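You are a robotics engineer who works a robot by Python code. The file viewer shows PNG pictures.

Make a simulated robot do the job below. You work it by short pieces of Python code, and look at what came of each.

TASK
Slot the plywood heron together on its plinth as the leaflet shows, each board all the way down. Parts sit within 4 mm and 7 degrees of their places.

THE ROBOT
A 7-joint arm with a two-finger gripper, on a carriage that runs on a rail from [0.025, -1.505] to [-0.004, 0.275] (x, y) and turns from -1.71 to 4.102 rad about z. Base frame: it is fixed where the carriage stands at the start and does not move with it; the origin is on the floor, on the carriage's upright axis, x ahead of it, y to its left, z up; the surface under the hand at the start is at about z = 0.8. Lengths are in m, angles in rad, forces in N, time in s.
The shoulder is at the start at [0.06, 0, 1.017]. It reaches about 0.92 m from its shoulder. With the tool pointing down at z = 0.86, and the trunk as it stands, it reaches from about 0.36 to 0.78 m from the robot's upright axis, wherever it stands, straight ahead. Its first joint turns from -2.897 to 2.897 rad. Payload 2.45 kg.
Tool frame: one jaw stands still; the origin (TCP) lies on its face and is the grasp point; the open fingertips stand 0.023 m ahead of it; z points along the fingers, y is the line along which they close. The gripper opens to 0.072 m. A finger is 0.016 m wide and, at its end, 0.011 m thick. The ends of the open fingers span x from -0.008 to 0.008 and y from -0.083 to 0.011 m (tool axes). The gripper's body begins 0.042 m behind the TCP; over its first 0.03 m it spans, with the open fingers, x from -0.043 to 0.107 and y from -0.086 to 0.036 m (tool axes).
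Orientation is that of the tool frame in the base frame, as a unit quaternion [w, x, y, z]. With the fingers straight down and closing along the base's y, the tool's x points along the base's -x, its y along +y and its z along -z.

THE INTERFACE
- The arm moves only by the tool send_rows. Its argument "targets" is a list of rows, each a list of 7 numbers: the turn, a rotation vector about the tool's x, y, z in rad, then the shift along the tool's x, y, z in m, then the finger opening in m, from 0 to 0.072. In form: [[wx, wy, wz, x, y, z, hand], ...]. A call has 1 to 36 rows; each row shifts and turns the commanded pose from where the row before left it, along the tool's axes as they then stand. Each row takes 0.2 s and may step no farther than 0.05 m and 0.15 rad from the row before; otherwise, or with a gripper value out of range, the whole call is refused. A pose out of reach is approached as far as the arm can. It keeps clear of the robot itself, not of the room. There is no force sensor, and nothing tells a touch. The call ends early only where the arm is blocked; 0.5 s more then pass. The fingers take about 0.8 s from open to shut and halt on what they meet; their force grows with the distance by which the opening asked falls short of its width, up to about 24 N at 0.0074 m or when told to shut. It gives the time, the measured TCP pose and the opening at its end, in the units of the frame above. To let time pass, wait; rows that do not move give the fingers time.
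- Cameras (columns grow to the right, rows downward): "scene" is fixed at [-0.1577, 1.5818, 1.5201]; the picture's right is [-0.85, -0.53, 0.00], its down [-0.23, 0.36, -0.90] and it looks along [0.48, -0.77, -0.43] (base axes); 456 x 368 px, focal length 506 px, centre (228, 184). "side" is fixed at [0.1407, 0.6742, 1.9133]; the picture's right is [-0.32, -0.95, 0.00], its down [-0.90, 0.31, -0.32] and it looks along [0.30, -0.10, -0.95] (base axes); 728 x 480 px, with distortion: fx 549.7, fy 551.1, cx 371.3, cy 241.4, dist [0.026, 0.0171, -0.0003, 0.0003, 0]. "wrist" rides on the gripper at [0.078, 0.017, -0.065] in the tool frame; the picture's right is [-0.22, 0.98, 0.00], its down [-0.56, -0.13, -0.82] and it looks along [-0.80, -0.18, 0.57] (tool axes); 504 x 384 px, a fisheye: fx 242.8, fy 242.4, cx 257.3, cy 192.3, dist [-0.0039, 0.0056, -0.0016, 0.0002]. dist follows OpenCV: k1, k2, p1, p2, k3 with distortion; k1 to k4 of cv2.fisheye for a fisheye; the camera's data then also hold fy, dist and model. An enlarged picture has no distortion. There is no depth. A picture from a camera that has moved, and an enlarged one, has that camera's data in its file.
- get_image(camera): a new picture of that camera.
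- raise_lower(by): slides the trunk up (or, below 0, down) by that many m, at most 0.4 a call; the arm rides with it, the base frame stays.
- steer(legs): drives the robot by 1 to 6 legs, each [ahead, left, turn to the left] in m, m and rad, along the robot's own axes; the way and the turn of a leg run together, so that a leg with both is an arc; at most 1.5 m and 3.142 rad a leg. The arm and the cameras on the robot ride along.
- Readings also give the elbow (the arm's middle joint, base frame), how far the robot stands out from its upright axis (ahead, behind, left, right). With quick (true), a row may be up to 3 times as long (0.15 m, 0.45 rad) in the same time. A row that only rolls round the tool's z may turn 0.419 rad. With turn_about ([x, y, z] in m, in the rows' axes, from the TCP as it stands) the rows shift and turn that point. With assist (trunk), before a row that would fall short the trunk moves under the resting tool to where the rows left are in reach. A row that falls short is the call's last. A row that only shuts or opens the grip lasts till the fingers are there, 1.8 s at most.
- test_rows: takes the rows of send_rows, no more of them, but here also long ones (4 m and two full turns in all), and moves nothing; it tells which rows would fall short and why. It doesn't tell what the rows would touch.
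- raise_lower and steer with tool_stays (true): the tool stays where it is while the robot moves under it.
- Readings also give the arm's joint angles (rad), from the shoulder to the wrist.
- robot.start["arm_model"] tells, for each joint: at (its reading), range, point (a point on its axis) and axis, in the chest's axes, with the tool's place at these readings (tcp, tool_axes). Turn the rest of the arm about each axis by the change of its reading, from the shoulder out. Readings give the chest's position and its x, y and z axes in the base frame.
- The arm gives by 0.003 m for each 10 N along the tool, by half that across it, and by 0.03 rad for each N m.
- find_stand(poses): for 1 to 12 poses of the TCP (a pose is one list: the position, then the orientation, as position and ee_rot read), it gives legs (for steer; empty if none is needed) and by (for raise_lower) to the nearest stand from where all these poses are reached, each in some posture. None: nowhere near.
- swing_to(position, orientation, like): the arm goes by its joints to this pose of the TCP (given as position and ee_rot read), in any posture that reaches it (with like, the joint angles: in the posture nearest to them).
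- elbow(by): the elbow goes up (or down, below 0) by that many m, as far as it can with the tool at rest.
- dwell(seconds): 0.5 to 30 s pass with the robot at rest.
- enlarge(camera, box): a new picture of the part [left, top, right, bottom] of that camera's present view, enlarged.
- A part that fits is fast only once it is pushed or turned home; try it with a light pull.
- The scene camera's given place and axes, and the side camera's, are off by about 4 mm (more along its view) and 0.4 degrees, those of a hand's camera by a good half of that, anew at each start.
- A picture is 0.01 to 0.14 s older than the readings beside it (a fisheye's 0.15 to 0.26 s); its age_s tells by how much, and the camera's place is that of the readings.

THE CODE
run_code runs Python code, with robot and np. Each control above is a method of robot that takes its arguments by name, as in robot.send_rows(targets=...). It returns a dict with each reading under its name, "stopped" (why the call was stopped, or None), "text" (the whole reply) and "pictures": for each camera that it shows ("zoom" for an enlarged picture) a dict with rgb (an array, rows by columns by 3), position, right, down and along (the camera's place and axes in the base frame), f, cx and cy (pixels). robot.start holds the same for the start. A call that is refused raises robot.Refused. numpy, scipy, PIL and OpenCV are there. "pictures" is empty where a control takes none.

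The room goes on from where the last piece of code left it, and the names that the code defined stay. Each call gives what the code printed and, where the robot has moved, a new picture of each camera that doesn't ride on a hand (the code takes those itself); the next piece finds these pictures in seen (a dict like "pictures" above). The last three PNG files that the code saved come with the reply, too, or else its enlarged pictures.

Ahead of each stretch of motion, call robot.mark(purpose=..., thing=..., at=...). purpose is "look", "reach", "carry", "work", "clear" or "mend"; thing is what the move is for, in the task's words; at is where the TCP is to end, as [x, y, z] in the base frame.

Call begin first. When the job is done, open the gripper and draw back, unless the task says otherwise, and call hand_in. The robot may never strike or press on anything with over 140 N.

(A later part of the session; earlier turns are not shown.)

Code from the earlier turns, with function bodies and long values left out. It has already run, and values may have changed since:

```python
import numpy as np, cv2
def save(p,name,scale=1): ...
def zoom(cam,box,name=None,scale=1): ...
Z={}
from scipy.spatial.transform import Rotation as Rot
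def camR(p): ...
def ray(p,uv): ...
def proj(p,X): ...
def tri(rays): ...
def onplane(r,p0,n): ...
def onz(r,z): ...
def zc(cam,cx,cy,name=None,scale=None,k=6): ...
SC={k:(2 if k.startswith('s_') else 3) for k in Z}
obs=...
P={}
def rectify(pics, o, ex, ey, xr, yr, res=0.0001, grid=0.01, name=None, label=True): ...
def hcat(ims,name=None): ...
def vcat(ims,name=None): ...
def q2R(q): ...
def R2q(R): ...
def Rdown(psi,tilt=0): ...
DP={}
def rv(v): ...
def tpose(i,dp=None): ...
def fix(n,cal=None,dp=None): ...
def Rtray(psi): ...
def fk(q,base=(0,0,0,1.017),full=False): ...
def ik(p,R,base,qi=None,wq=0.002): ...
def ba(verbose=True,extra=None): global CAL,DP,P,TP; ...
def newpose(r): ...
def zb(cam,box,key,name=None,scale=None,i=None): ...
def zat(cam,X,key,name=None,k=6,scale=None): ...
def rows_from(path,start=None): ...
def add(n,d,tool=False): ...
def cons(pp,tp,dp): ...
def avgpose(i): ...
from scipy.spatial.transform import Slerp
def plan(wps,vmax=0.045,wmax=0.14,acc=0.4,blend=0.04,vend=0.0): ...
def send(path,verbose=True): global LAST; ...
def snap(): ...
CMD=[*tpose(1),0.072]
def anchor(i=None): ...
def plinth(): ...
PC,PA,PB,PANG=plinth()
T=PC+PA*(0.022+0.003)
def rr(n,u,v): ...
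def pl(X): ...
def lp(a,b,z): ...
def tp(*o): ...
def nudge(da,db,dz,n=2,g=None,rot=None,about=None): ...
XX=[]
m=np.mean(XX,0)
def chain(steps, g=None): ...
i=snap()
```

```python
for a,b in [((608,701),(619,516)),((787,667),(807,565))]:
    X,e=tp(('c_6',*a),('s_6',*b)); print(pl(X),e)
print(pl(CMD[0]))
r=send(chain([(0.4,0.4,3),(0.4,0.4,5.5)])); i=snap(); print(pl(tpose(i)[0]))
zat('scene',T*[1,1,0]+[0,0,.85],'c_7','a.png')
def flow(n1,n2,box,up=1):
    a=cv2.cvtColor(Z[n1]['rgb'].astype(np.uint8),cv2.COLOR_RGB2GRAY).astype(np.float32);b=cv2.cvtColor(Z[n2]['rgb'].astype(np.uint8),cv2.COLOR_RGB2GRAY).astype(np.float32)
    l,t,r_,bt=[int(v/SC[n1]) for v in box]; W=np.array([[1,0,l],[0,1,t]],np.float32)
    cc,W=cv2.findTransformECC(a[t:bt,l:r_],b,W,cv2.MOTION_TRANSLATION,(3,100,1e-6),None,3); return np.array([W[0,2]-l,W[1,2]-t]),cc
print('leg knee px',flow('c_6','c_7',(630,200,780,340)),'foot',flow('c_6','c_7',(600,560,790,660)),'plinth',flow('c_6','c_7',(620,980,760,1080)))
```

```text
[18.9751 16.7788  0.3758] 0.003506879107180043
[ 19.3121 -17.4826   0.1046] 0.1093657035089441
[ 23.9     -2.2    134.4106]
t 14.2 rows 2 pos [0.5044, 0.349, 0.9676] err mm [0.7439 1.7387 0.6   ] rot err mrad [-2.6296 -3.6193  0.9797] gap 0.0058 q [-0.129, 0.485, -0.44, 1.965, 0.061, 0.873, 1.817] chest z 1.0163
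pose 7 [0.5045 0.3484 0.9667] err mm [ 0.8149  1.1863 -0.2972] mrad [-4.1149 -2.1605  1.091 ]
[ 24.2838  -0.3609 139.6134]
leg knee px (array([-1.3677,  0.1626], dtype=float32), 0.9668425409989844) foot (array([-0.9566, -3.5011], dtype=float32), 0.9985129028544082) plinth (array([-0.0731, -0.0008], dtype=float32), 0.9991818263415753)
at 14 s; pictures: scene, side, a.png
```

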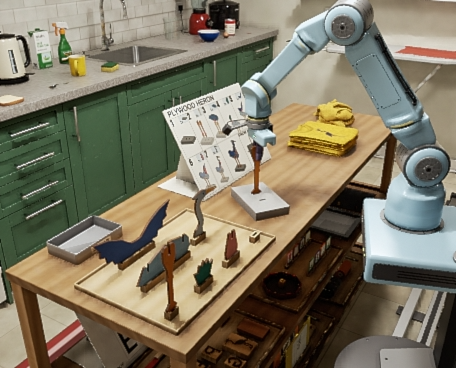

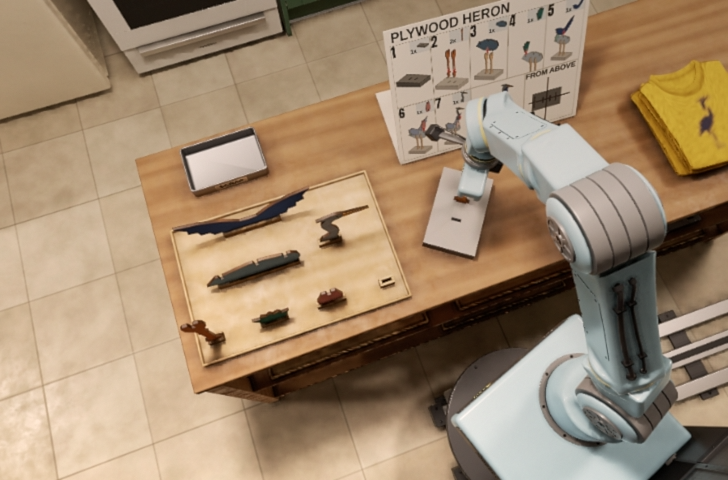

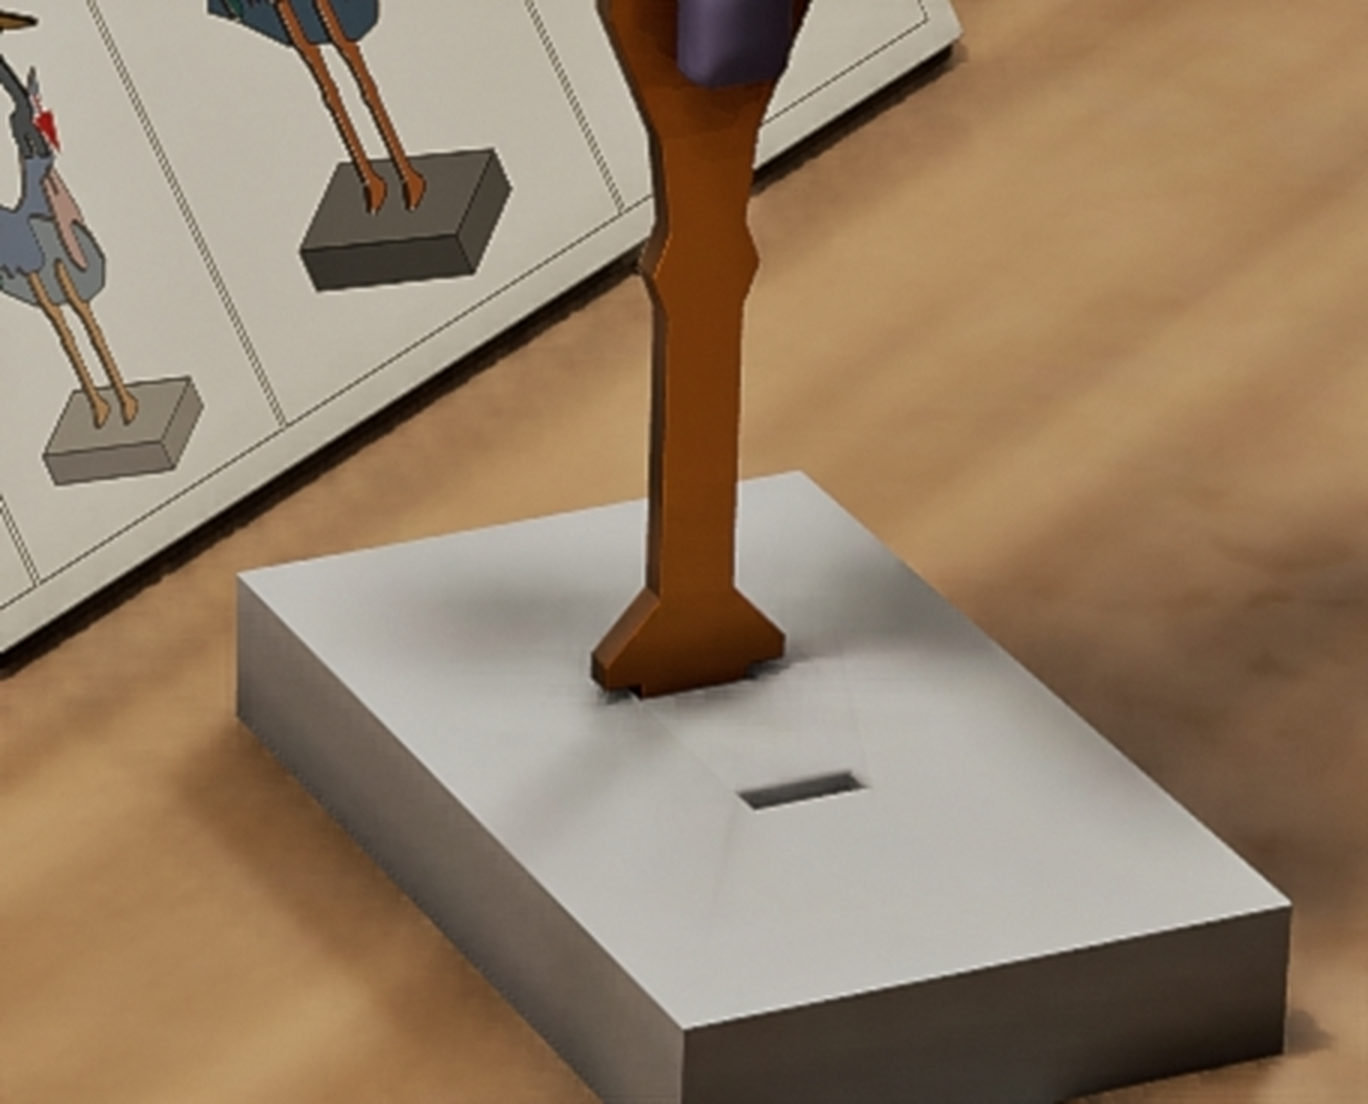

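```python
_plan=plan
def plan(wps,**k):
    # the opening changes in single steps, at the start of each stretch
    gs=[w[2] for w in wps]; g0=CMD[2]; CMD[2]=0
    try: out=_plan([(p,R,j+1) for j,(p,R,g) in enumerate(wps)],**k)
    finally: CMD[2]=g0
    return [(p,R,gs[min(len(gs)-1,max(0,int(np.ceil(u-1e-6))-1))]) for p,R,u in out]
r=send(chain([(0.5,0.2,-4.5),(0.7,0.2,-8.5)])); i=snap(); print(pl(tpose(i)[0]))
zat('scene',T*[1,1,0]+[0,0,.85],'c_8','a.png')
print('foot',flow('c_6','c_8',(600,560,790,660)),'plinth',flow('c_6','c_8',(620,980,760,1080)))
```

```text
t 14.8 rows 2 pos [0.5047, 0.3482, 0.9636] err mm [0.3563 1.178  5.1   ] rot err mrad [1.7757 0.9218 0.9797] gap 0.0058 q [-0.12, 0.494, -0.435, 1.962, 0.072, 0.873, 1.806] chest z 1.0161
pose 8 [0.5053 0.3476 0.9639] err mm [0.9872 0.54   5.4023] mrad [0.6839 0.3915 1.0868]
[ 25.4967  -0.5903 136.8129]
foot (array([-1.1666, -0.2063], dtype=float32), 0.9982347784984711) plinth (array([-0.0908,  0.0219], dtype=float32), 0.9991038537090616)
at 15 s; pictures: scene, side, a.png
```

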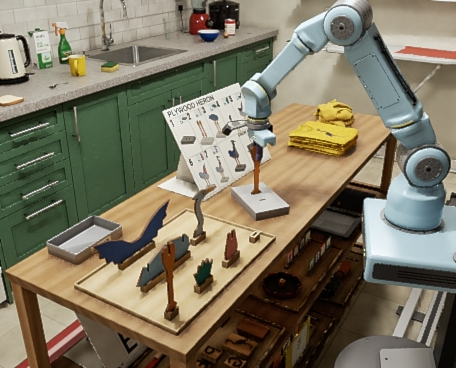

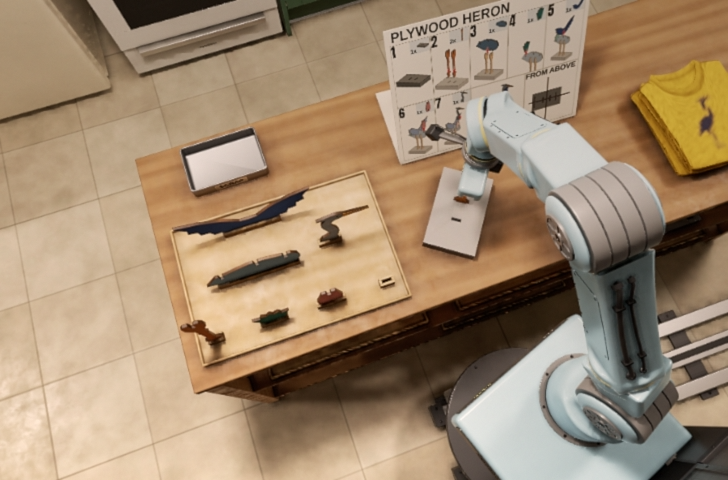

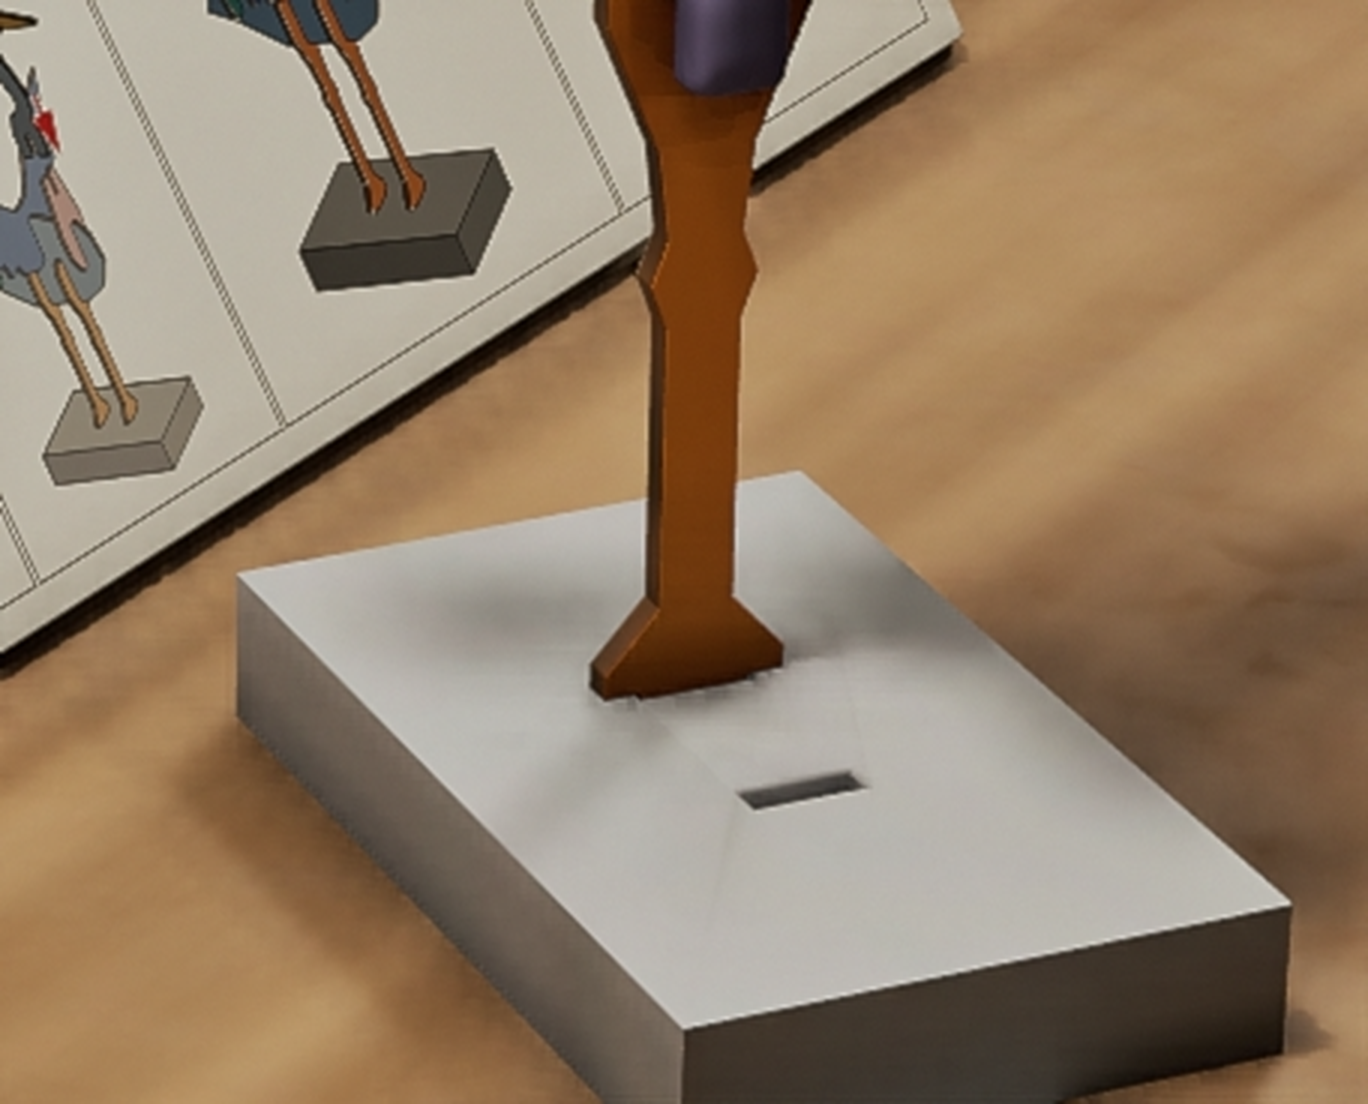

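```python
CMD[0]=CMD[0]+np.array([.0007,.0009,-.0002])
def release(up,g=0.022,side=2.0):
    y=CMD[1][:,1]; p=CMD[0]+[0,0,up/1000]
    return [(p,CMD[1].copy(),0.0),(p,CMD[1].copy(),g),(p+y*side/1000+[0,0,.003],CMD[1].copy(),g)]
def after(path,fn):
    sv=[CMD[0].copy(),CMD[1].copy(),CMD[2]]; CMD[:]=[np.array(path[-1][0]),path[-1][1],path[-1][2]]
    try: return fn()
    finally: CMD[:]=sv
GB=np.array([.3951,.9188,.963]); RB=Rdown(90,10)
p1=release(5.0)
p1+=after(p1,lambda:plan([(CMD[0]+[0,0,.035],CMD[1],.022)],vmax=0.025,acc=0.8))
top=p1[-1][0]
p2=after(p1,lambda:plan([(top+[0,0,.04],CMD[1],.022),(GB+[.006,-.03,.075],RB,.022),(GB+[.006,-.008,.04],RB,.022),(GB+[.0035,0,0],RB,.022)],blend=0.025))
print(np.array([p for p,R,g in p1+p2]))
print(robot.test_rows(targets=rows_from(p1+p2))['text'])
```

```text
[[0.505  0.3479 0.9633]
 [0.505  0.3479 0.9633]
 [0.5067 0.3468 0.9663]
 [0.5067 0.3468 0.978 ]
 [0.5067 0.3468 0.9926]
 [0.5067 0.3468 1.0013]
 [0.5067 0.3468 1.019 ]
 [0.5027 0.367  1.0412]
 [0.4943 0.4104 1.0409]
 [0.4858 0.4538 1.0406]
 [0.4774 0.4972 1.0404]
 [0.4689 0.5405 1.0401]
 [0.4605 0.5839 1.0399]
 [0.452  0.6273 1.0396]
 [0.4436 0.6707 1.0393]
 [0.4351 0.7141 1.0391]
 [0.4267 0.7574 1.0388]
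 [0.4182 0.8008 1.0385]
 [0.4098 0.8442 1.0383]
 [0.402  0.8869 1.0334]
 [0.4008 0.9094 1.0015]
 [0.3994 0.9162 0.976 ]
 [0.3986 0.9188 0.963 ]]
every row is in reach
at 15 s; pictures: scene, side
```

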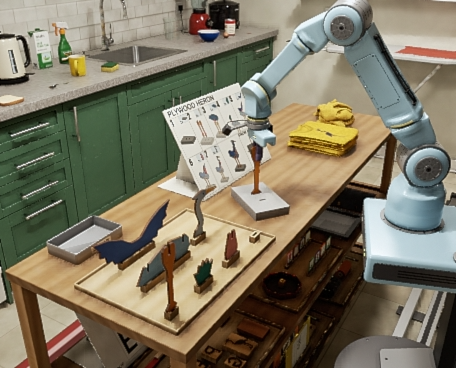

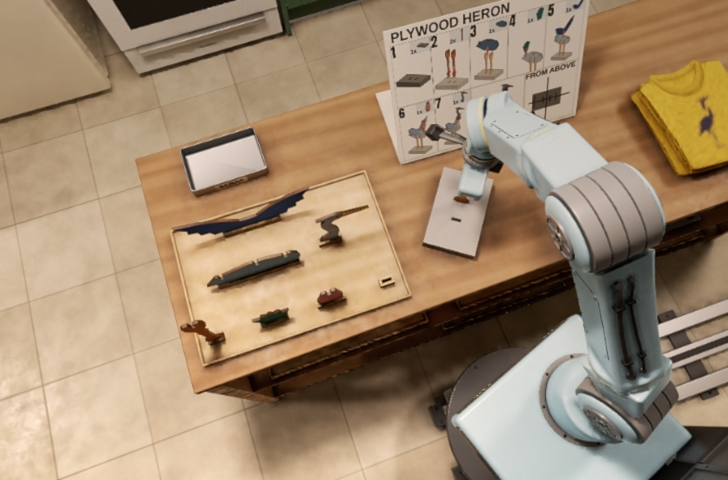

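```python
def plan(wps,vmax=0.045,wmax=0.14,acc=0.4,blend=0.03,dv=0.013):
    W=[(CMD[0].copy(),CMD[1].copy(),CMD[2],vmax)]+[(np.array(w[0],float),w[1],w[2],w[3] if len(w)>3 else vmax) for w in wps]
    pts=[w[0] for w in W]; n=len(W)
    L=[np.linalg.norm(pts[i+1]-pts[i]) for i in range(n-1)]
    sl=Slerp(np.arange(n),Rot.from_matrix([w[1] for w in W]))
    us=np.linspace(0,n-1,400*(n-1)+1)
    def lin(u): 
        i=min(int(u),n-2); return pts[i]+(u-i)*(pts[i+1]-pts[i])
    Pp=np.array([lin(u) for u in us])
    for i in range(1,n-1):
        if L[i-1]<1e-6 or L[i]<1e-6: continue
        b=min(blend,0.5*L[i-1],0.5*L[i]); u0=i-b/L[i-1];u1=i+b/L[i]
        m=(us>u0)&(us<u1); t=np.where(us[m]<i,0.5*(us[m]-u0)/(i-u0),0.5+0.5*(us[m]-i)/(u1-i))[:,None]
        Pp[m]=(1-t)**2*lin(u0)+2*t*(1-t)*pts[i]+t*t*lin(u1)
    Rs=sl(us); dl=np.linalg.norm(np.diff(Pp,axis=0),axis=1); da=(Rs[:-1].inv()*Rs[1:]).magnitude()
    ds=np.maximum(np.maximum(dl,da*vmax/wmax),1e-9)
    seg=np.minimum(np.floor((us[:-1]+us[1:])/2).astype(int),n-2)+1
    v=np.array([W[j][3] for j in seg]); v=np.r_[v,v[-1]]; v[0]=0.006; v[-1]=0.003
    for j in range(1,len(v)): v[j]=min(v[j],np.sqrt(v[j-1]**2+2*1.5*dv*ds[j-1]))
    for j in range(len(v)-2,-1,-1): v[j]=min(v[j],np.sqrt(v[j+1]**2+2*dv*ds[j]))
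    tt=np.r_[0,np.cumsum(ds/((v[:-1]+v[1:])/2))]; N=int(np.ceil(tt[-1]))
    uu=np.clip(np.interp(np.arange(1,N+1)*tt[-1]/N,tt,us),0,n-1)
    return [(np.array([np.interp(u,us,Pp[:,j]) for j in range(3)]),sl(u).as_matrix(),W[min(n-1,max(1,int(np.ceil(u-1e-6))))][2]) for u in uu]
p1=release(5.0)
p1+=after(p1,lambda:plan([(p1[-1][0]+[0,0,.05],CMD[1],.022)],vmax=0.03))
p2=after(p1,lambda:plan([(p1[-1][0]+[-.01,.05,.02],CMD[1],.022),(GB+[.006,-.012,.07],RB,.022),(GB+[.006,-.006,.035],RB,.022,.018),(GB+[.0035,0,0],RB,.022,.018)],blend=0.03))
print(np.array([p for p,R,g in p1+p2]))
t=robot.test_rows(targets=rows_from(p1+p2))['text']; print(t); assert 'every row' in t
robot.mark(purpose='clear',thing='first leg',at=p1[-1][0].tolist()); send(p1)
robot.mark(purpose='reach',thing='second leg',at=GB.tolist()); send(p2); i=snap()
zat('scene',GB,'c_9','a.png')
zb('wrist',[190,10,310,220],'w_9','b.png')
zat('scene',lp(0,0,120),'c_9p','c.png')
```

```text
[[0.505  0.3479 0.9633]
 [0.505  0.3479 0.9633]
 [0.5067 0.3468 0.9663]
 [0.5067 0.3468 0.9767]
 [0.5067 0.3468 0.9962]
 [0.5067 0.3468 1.0101]
 [0.5067 0.3468 1.0163]
 [0.5039 0.3605 1.0218]
 [0.4978 0.3914 1.0325]
 [0.4897 0.4341 1.0361]
 [0.4816 0.477  1.0358]
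 [0.4736 0.5199 1.0355]
 [0.4656 0.5629 1.0352]
 [0.4575 0.6058 1.0349]
 [0.4495 0.6487 1.0347]
 [0.4414 0.6917 1.0344]
 [0.4334 0.7346 1.0341]
 [0.4253 0.7775 1.0338]
 [0.4173 0.8205 1.0336]
 [0.4096 0.8616 1.0333]
 [0.4039 0.8919 1.033 ]
 [0.4013 0.9075 1.023 ]
 [0.401  0.9114 1.0061]
 [0.4004 0.9144 0.9889]
 [0.3992 0.9173 0.9719]
 [0.3986 0.9188 0.963 ]]
every row is in reach
t 16.7 rows 7 pos [0.5045, 0.3466, 1.0166] err mm [-2.1793 -0.1711  0.3   ] rot err mrad [1.7757 0.9218 0.9797] gap 0.0219 q [-0.152, 0.412, -0.475, 1.901, -0.037, 1.033, 1.806] chest z 1.0177
t 21.0 rows 19 pos [0.3995, 0.9177, 0.9624] err mm [ 0.9 -1.1 -0.6] rot err mrad [ 1.1502 -5.3917 -3.3125] gap 0.0219 q [-0.768, 1.04, -0.182, 0.808, -0.119, 1.367, 2.126] chest z 1.0172
pose 9 [0.3997 0.9178 0.9622] err mm [ 1.0718 -1.0008 -0.8313] mrad [ 0.452  -4.2151 -2.4512]
at 21 s; pictures: scene, side, a.png, b.png, c.png
```

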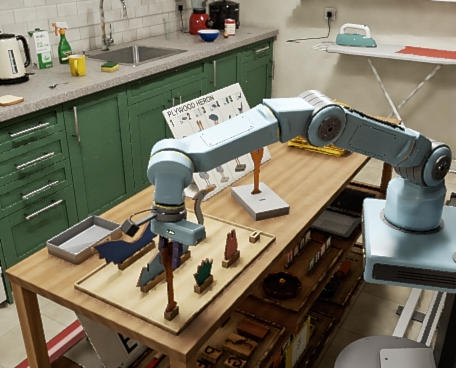

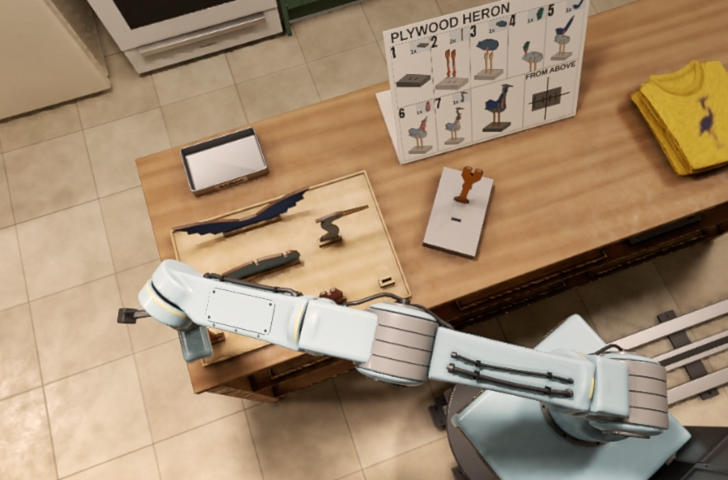

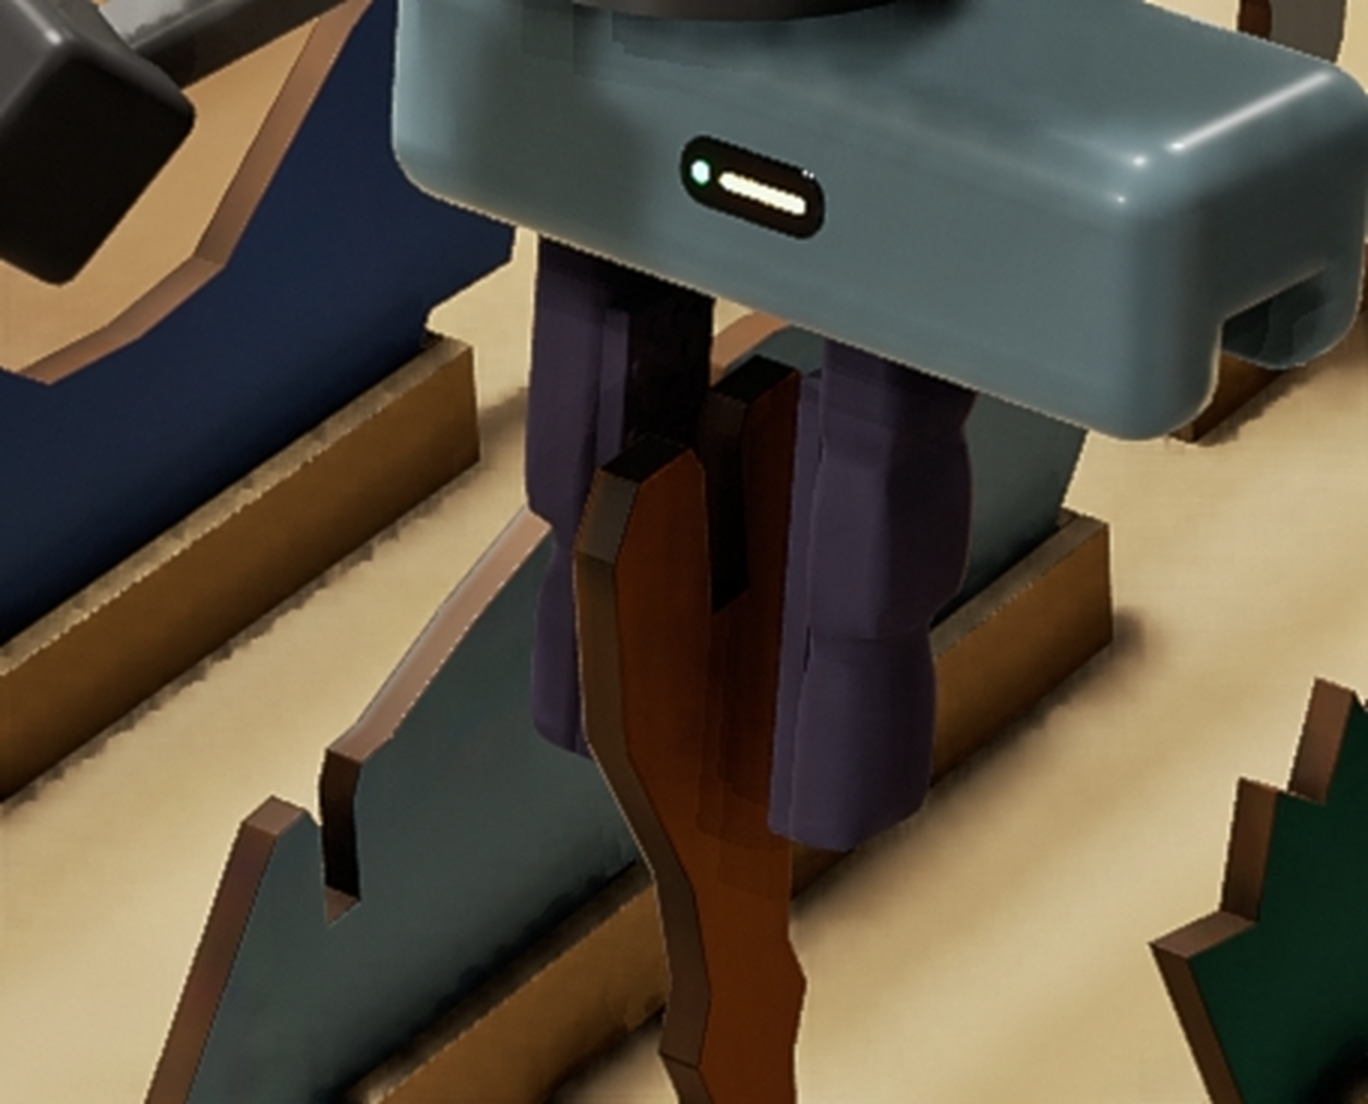

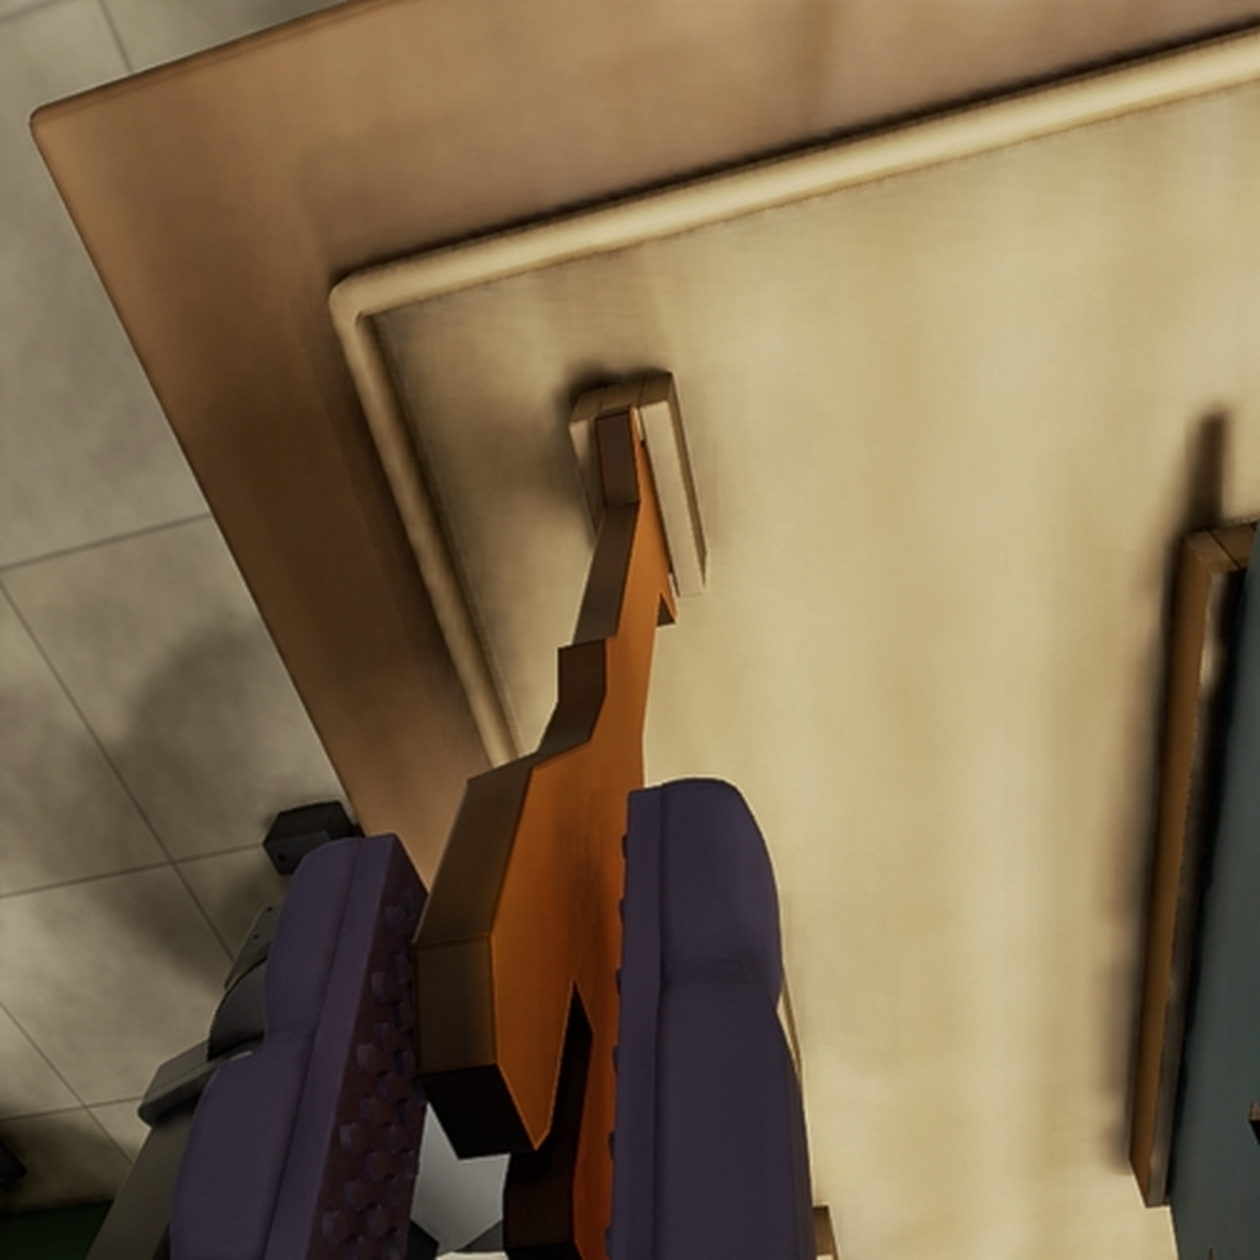

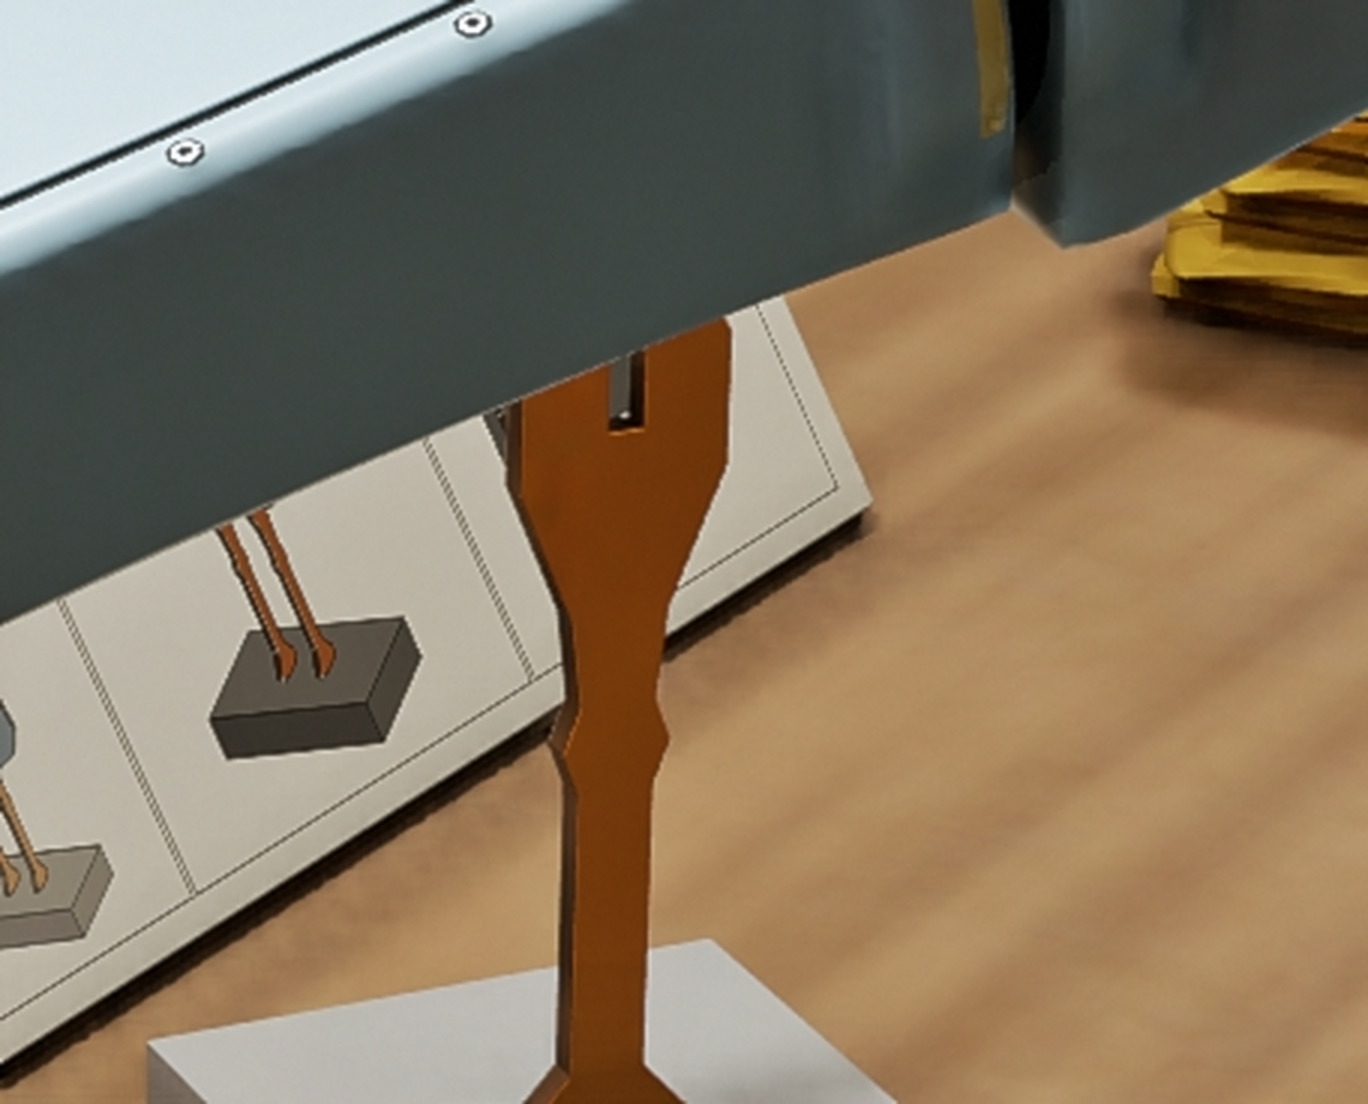

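```python
add('c_9',{'led':(701,171)},True)
add('w_9',{'BL':(421,1074),'BLb':(497,1064)}); add('c_9',{'BLb':(601,468)}); add('c_body',{'BLb':(637,255)}); add('s_legB',{'BLb':(90,420)})
obs['BfLt']=[('w_9',596,418),('c_legBlow',371,668),('s_legB',383,611)]
s=ba()
PC,PA,PB,PANG=plinth(); print(PC,PANG)
t,R=tpose(9); print(t,(t-CMD[0])*1000,DP[9]*1000)
for k in ['BL','BLb','BR','BfL','BfLt']: print(k,P[k],R.T@(P[k]-t)*1000)
```

```text
res c_g2 fF [-1.1036  0.8757]
  res c_9 led [ 0.5556 -1.636 ]
cost 61.60279253809301 n 432 234
side [-0.9347  0.3797  6.5896  4.8744  4.7396  0.2784]
scene [-2.2323 -0.4701  2.2789 -1.7348  1.1976  0.4446]
wrist [-0.7758  3.5491 -0.7969  0.4094  0.4392 -4.2166]
[0.485  0.3628 0.8271] -35.14702703669158
[0.3996 0.9176 0.962 ] [ 1.0115 -1.2343 -1.0129] [-0.0603 -0.2336 -0.1816 -0.0572  0.8726 -0.0911]
BL [0.3895 0.933  0.9821] [ 18.6708 -10.0881 -17.2015]
BLb [0.3949 0.933  0.9822] [ 18.6976  -4.6745 -17.2043]
BR [0.3893 0.9052 0.9823] [ -8.6836 -10.1867 -22.1816]
BfL [0.3891 0.9363 0.8267] [ -5.1395 -11.0405 136.3889]
BfLt [0.3894 0.936  0.8311] [ -4.6377 -10.6887 132.019 ]
at 21 s; pictures: none, as the robot has not moved
```

```python
def grip(dx,dy=0,dz=0):
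    p=CMD[0]+np.array([dx,dy,dz])/1000
    return [(p,CMD[1].copy(),CMD[2]),(p,CMD[1].copy(),0.0)]
robot.mark(purpose='reach',thing='second leg',at=GB.tolist())
r=send(grip(-4.4,1.2,0.5)); i=snap()
assert 0.004<r['finger_gap']<0.008
def target(i,O,ang,Ot,back=None):
    # tool pose that brings the tray point O (mid-thickness) to Ot, turned by ang degrees about z
    t,R=tpose(i); o=R.T@(np.array(O)-t); o[1]=-0.003
    Q=rv([0,0,np.radians(ang)]); R2=Q@R
    # the board lies flat on the pads: level the closing axis and set its heading exactly
    y=Q@np.array([1.,0,0]); c=np.cross(R2[:,1],y); R2=rv(c)@R2
    return np.array(Ot)-R2@o,R2,o
TB,RTB,o=target(i,[.3923,.9192,.8265],PANG,lp(-22,0,0)); print(TB,o,pl(TB))
path=plan([(CMD[0]+[0,0,.05],CMD[1],0.,.022),([.418,.86,1.062],CMD[1],0.),(TB+[-.004,.05,.085],RTB,0.),(TB+[0,0,.06],RTB,0.,.03),(TB+[0,0,.028],RTB,0.,.015)],blend=0.022)
print(np.array([p for p,R,g in path]))
t=robot.test_rows(targets=rows_from(path))['text']; print(t); assert 'every row' in t
robot.mark(purpose='carry',thing='second leg',at=TB.tolist())
r=send(path); i=snap()
zat('scene',lp(0,0,25),'c_11','a.png')
zat('wrist',lp(-10,0,12),'w_11','b.png',k=6)
zat('side',lp(0,0,12),'s_11','c.png',k=6)
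```

```text
t 21.9 rows 2 pos [0.3952, 0.92, 0.9636] err mm [1.  0.  0.1] rot err mrad [ 1.1502 -5.3917 -3.3125] gap 0.0062 q [-0.777, 1.038, -0.183, 0.81, -0.12, 1.368, 2.133] chest z 1.0172
pose 10 [0.3954 0.9194 0.9632] err mm [ 1.1724 -0.5807 -0.3182] mrad [ 1.4174 -3.1227 -2.9828]
[0.4696 0.3739 0.9638] [-0.0241 -0.003   0.1345] [-19.       0.2291 136.6715]
[[0.3942 0.92   0.9789]
 [0.3945 0.9192 1.0008]
 [0.3987 0.9088 1.0219]
 [0.4104 0.8791 1.0465]
 [0.4203 0.8391 1.0614]
 [0.4251 0.7945 1.06  ]
 [0.43   0.7499 1.0587]
 [0.4349 0.7054 1.0573]
 [0.4397 0.6608 1.056 ]
 [0.4446 0.6162 1.0546]
 [0.4495 0.5716 1.0532]
 [0.4543 0.527  1.0519]
 [0.4592 0.4824 1.0505]
 [0.4637 0.4406 1.0491]
 [0.4667 0.4103 1.0417]
 [0.4687 0.3854 1.0293]
 [0.4695 0.375  1.016 ]
 [0.4696 0.3739 1.0012]
 [0.4696 0.3739 0.9918]]
every row is in reach
t 26.3 rows 19 pos [0.4681, 0.3732, 0.989] err mm [-1.4745 -0.7207 -2.764 ] rot err mrad [ 1.8545 -1.3466  0.4592] gap 0.0062 q [-0.143, 0.337, -0.41, 2.122, 0.267, 0.744, 1.735] chest z 1.0167
pose 11 [0.4688 0.3732 0.9889] err mm [-0.7529 -0.7023 -2.8958] mrad [ 3.0269 -1.7248 -0.3518]
at 26 s; pictures: scene, side, a.png, b.png, c.png
```

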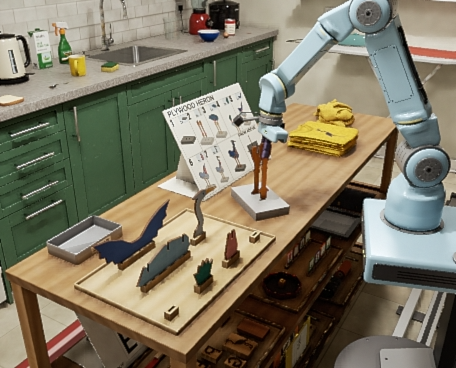

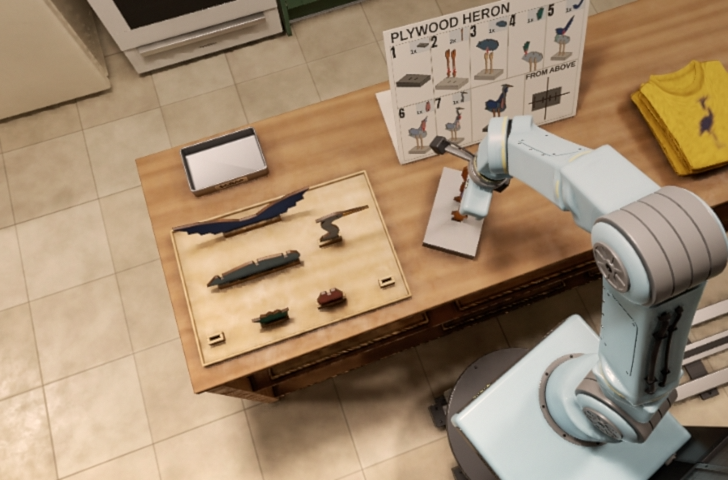

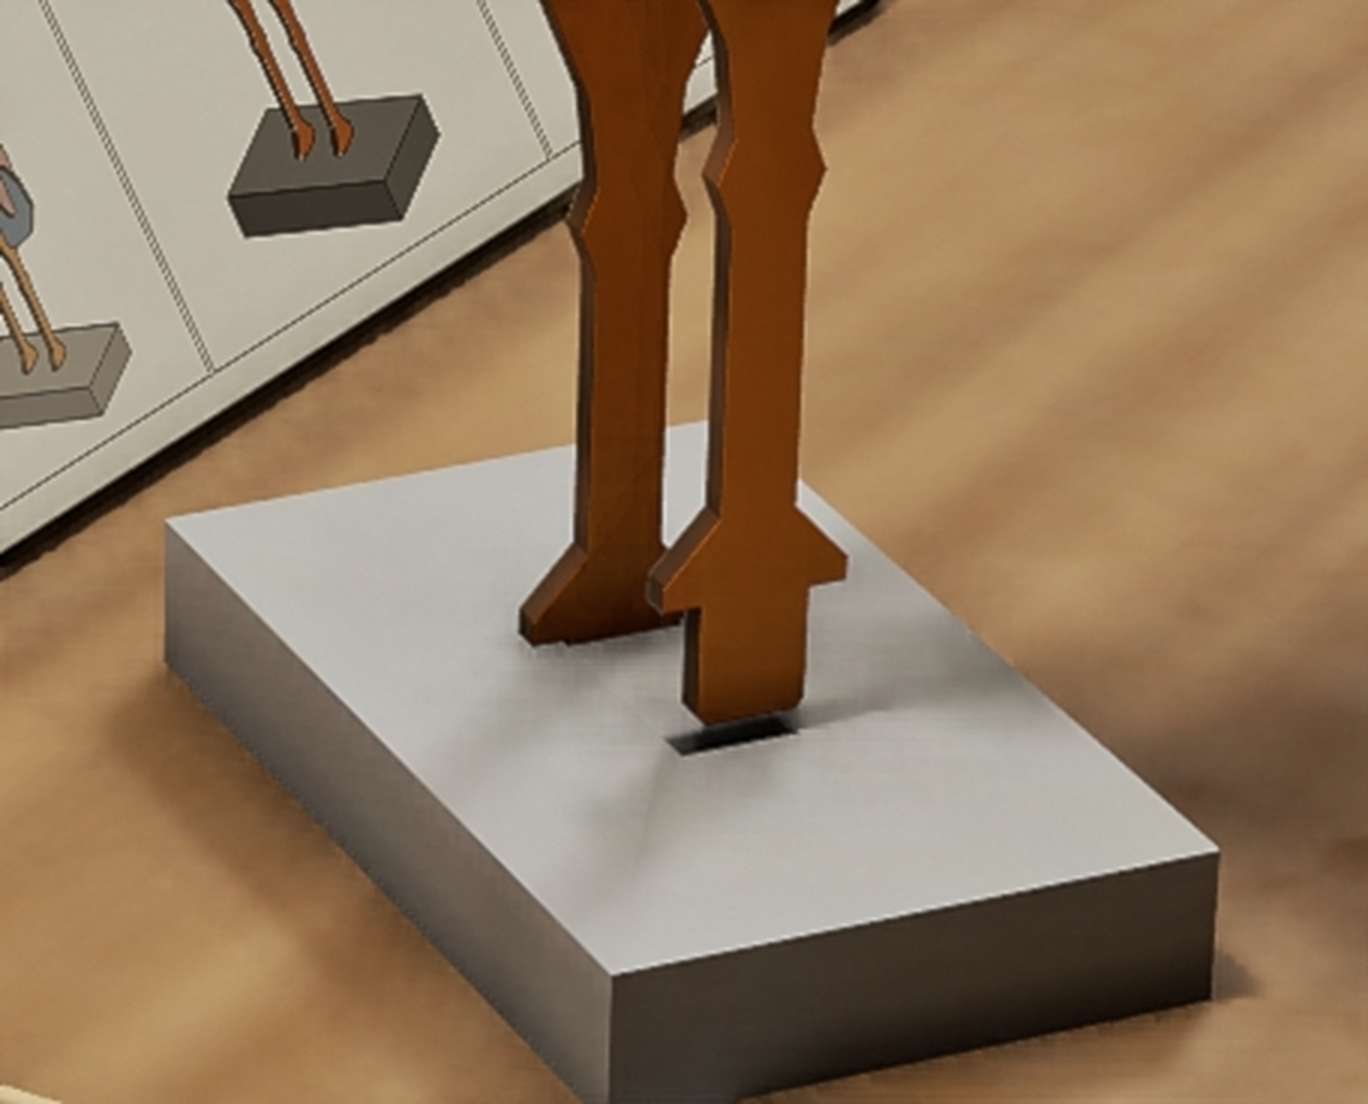

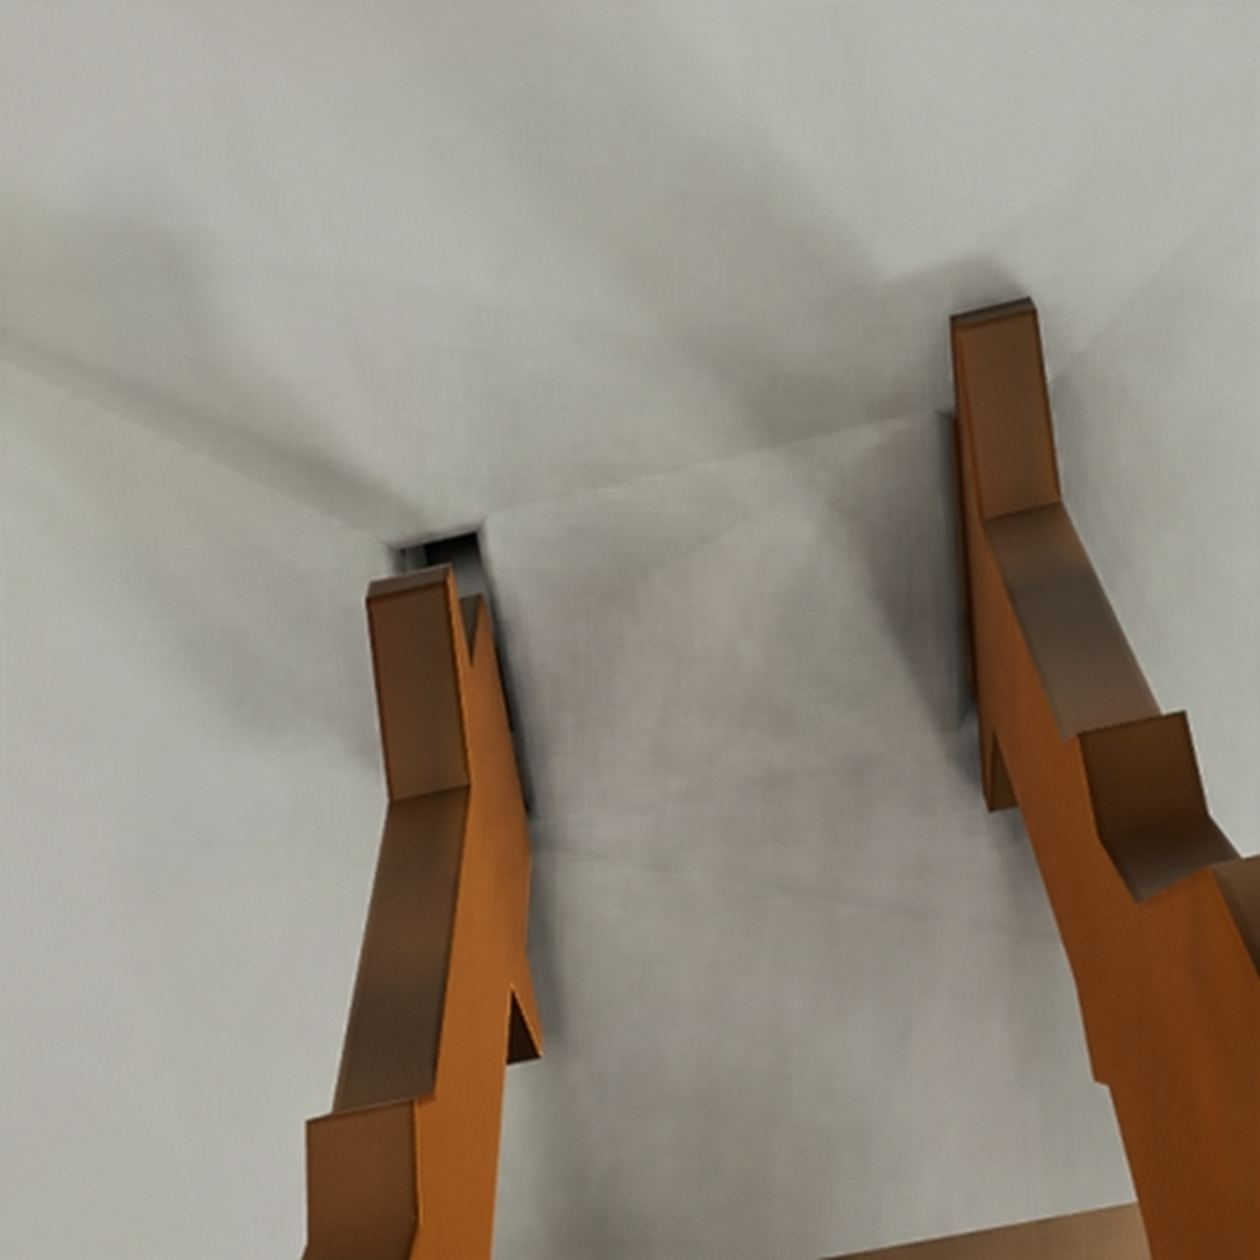

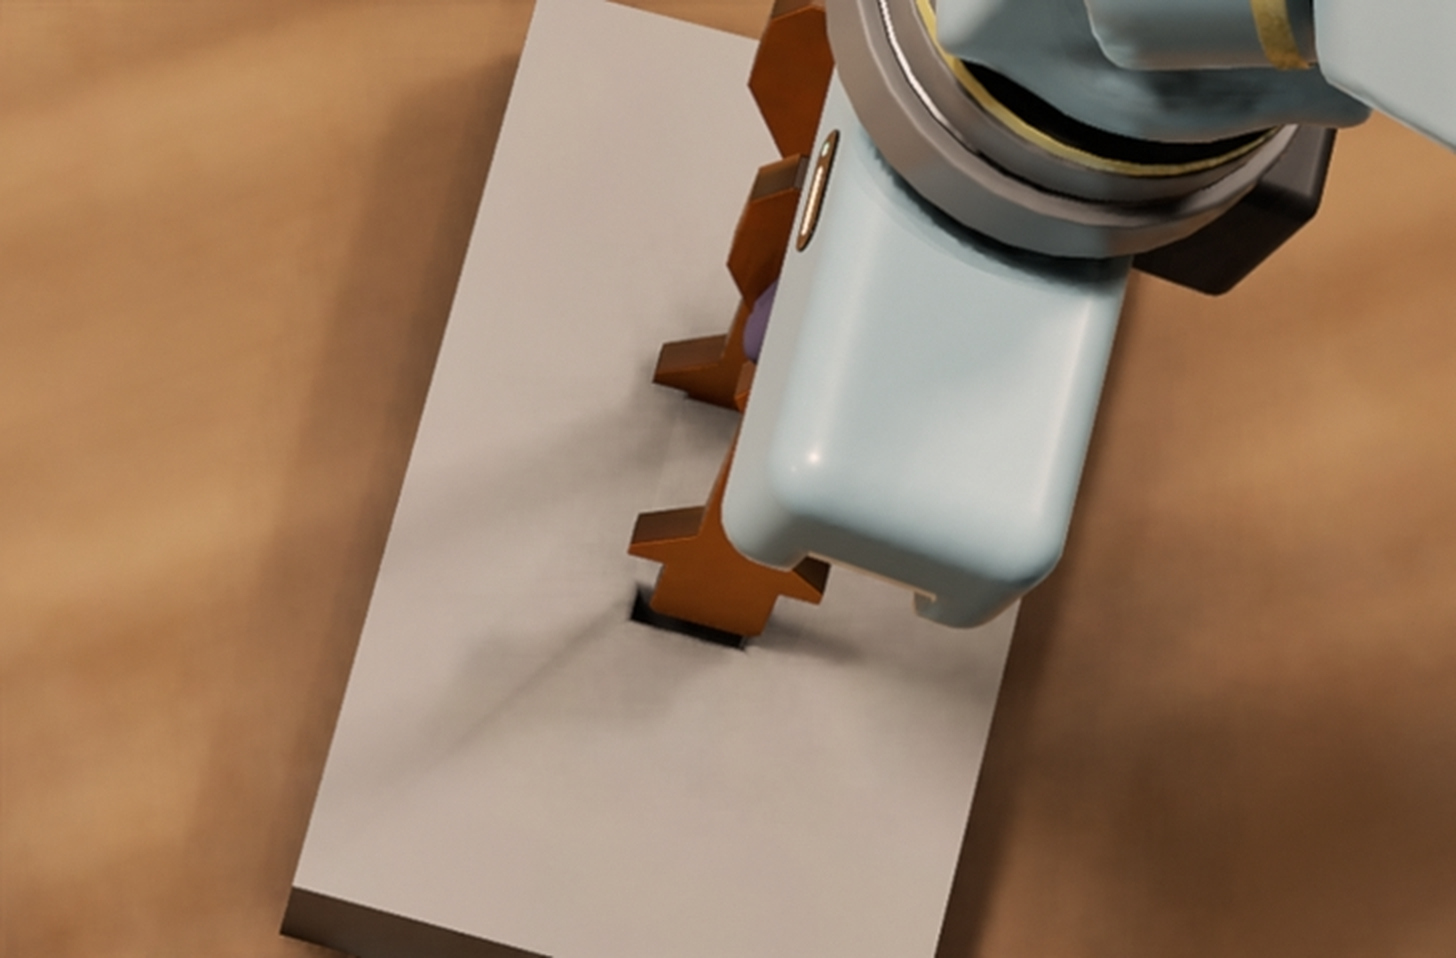

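```python
for a,b in [((662,614),(628,552)),((846,579),(820,604)),((700,607),(663,563)),((808,586),(779,595)),((533,646),(653,383)),((612,975),(294,886))]:
    X,e=tp(('c_11',*a),('s_11',*b)); print(pl(X),e)
t,R=tpose(11); print('tcp',pl(t),'y axis',R[:,1]@PB,R[2,1])
for uv in [(449,564),(370,584),(468,785),(390,801),(414,1101),(307,1120),(542,1056)]:
    o,d=rr('w_11',*uv); print(uv, pl(onplane((o,d),t,R[:,1])), pl(onplane((o,d),t-R[:,1]*.006,R[:,1])))
for uv in [(1031,297),(951,316),(484,524),(392,548)]: print(uv,pl(onz(rr('w_11',*uv),PC[2])))
```

```text
[-23.9514  14.7238  25.9353] 0.009502370580381904
[-24.0847 -19.3     25.9817] 0.002653596328829634
[-24.5371   8.2733  26.3183] 0.23300204879415062
[-24.4997 -12.0677  26.23  ] 0.06261107639102531
[19.1612 17.156   0.5234] 0.09480288239307877
[-89.8759  54.9199  -0.2311] 0.06381379752460514
tcp [-19.2113  -0.7785 161.7757] y axis -0.0003512389694940884 -0.0003328129074520388
(449, 564) [-19.2514  15.3551  24.3888] [-25.2771   1.4639 -38.3303]
(370, 584) [-19.2317  25.9137  72.368 ] [-25.2517  15.0905  23.5902]
(468, 785) [-19.2491   5.596   41.3812] [-25.2742 -11.1309 -16.4004]
(390, 801) [-19.2306  17.963   83.9028] [-25.2504   4.8296  38.4767]
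(414, 1101) [-19.2286   7.9987 100.4786] [-25.2478  -8.03    59.8689]
(307, 1120) [-19.2139  20.3549 131.5462] [-25.2288   7.9166  99.9638]
(542, 1056) [-19.2632 -19.8695  25.9576] [-25.2924 -43.9959 -36.3056]
(1031, 297) [25.0463 18.2961  0.    ]
(951, 316) [19.0973 18.3284  0.    ]
(484, 524) [-18.26   12.114   0.   ]
(392, 548) [-25.8305  11.968    0.    ]
at 26 s; pictures: none, as the robot has not moved
```

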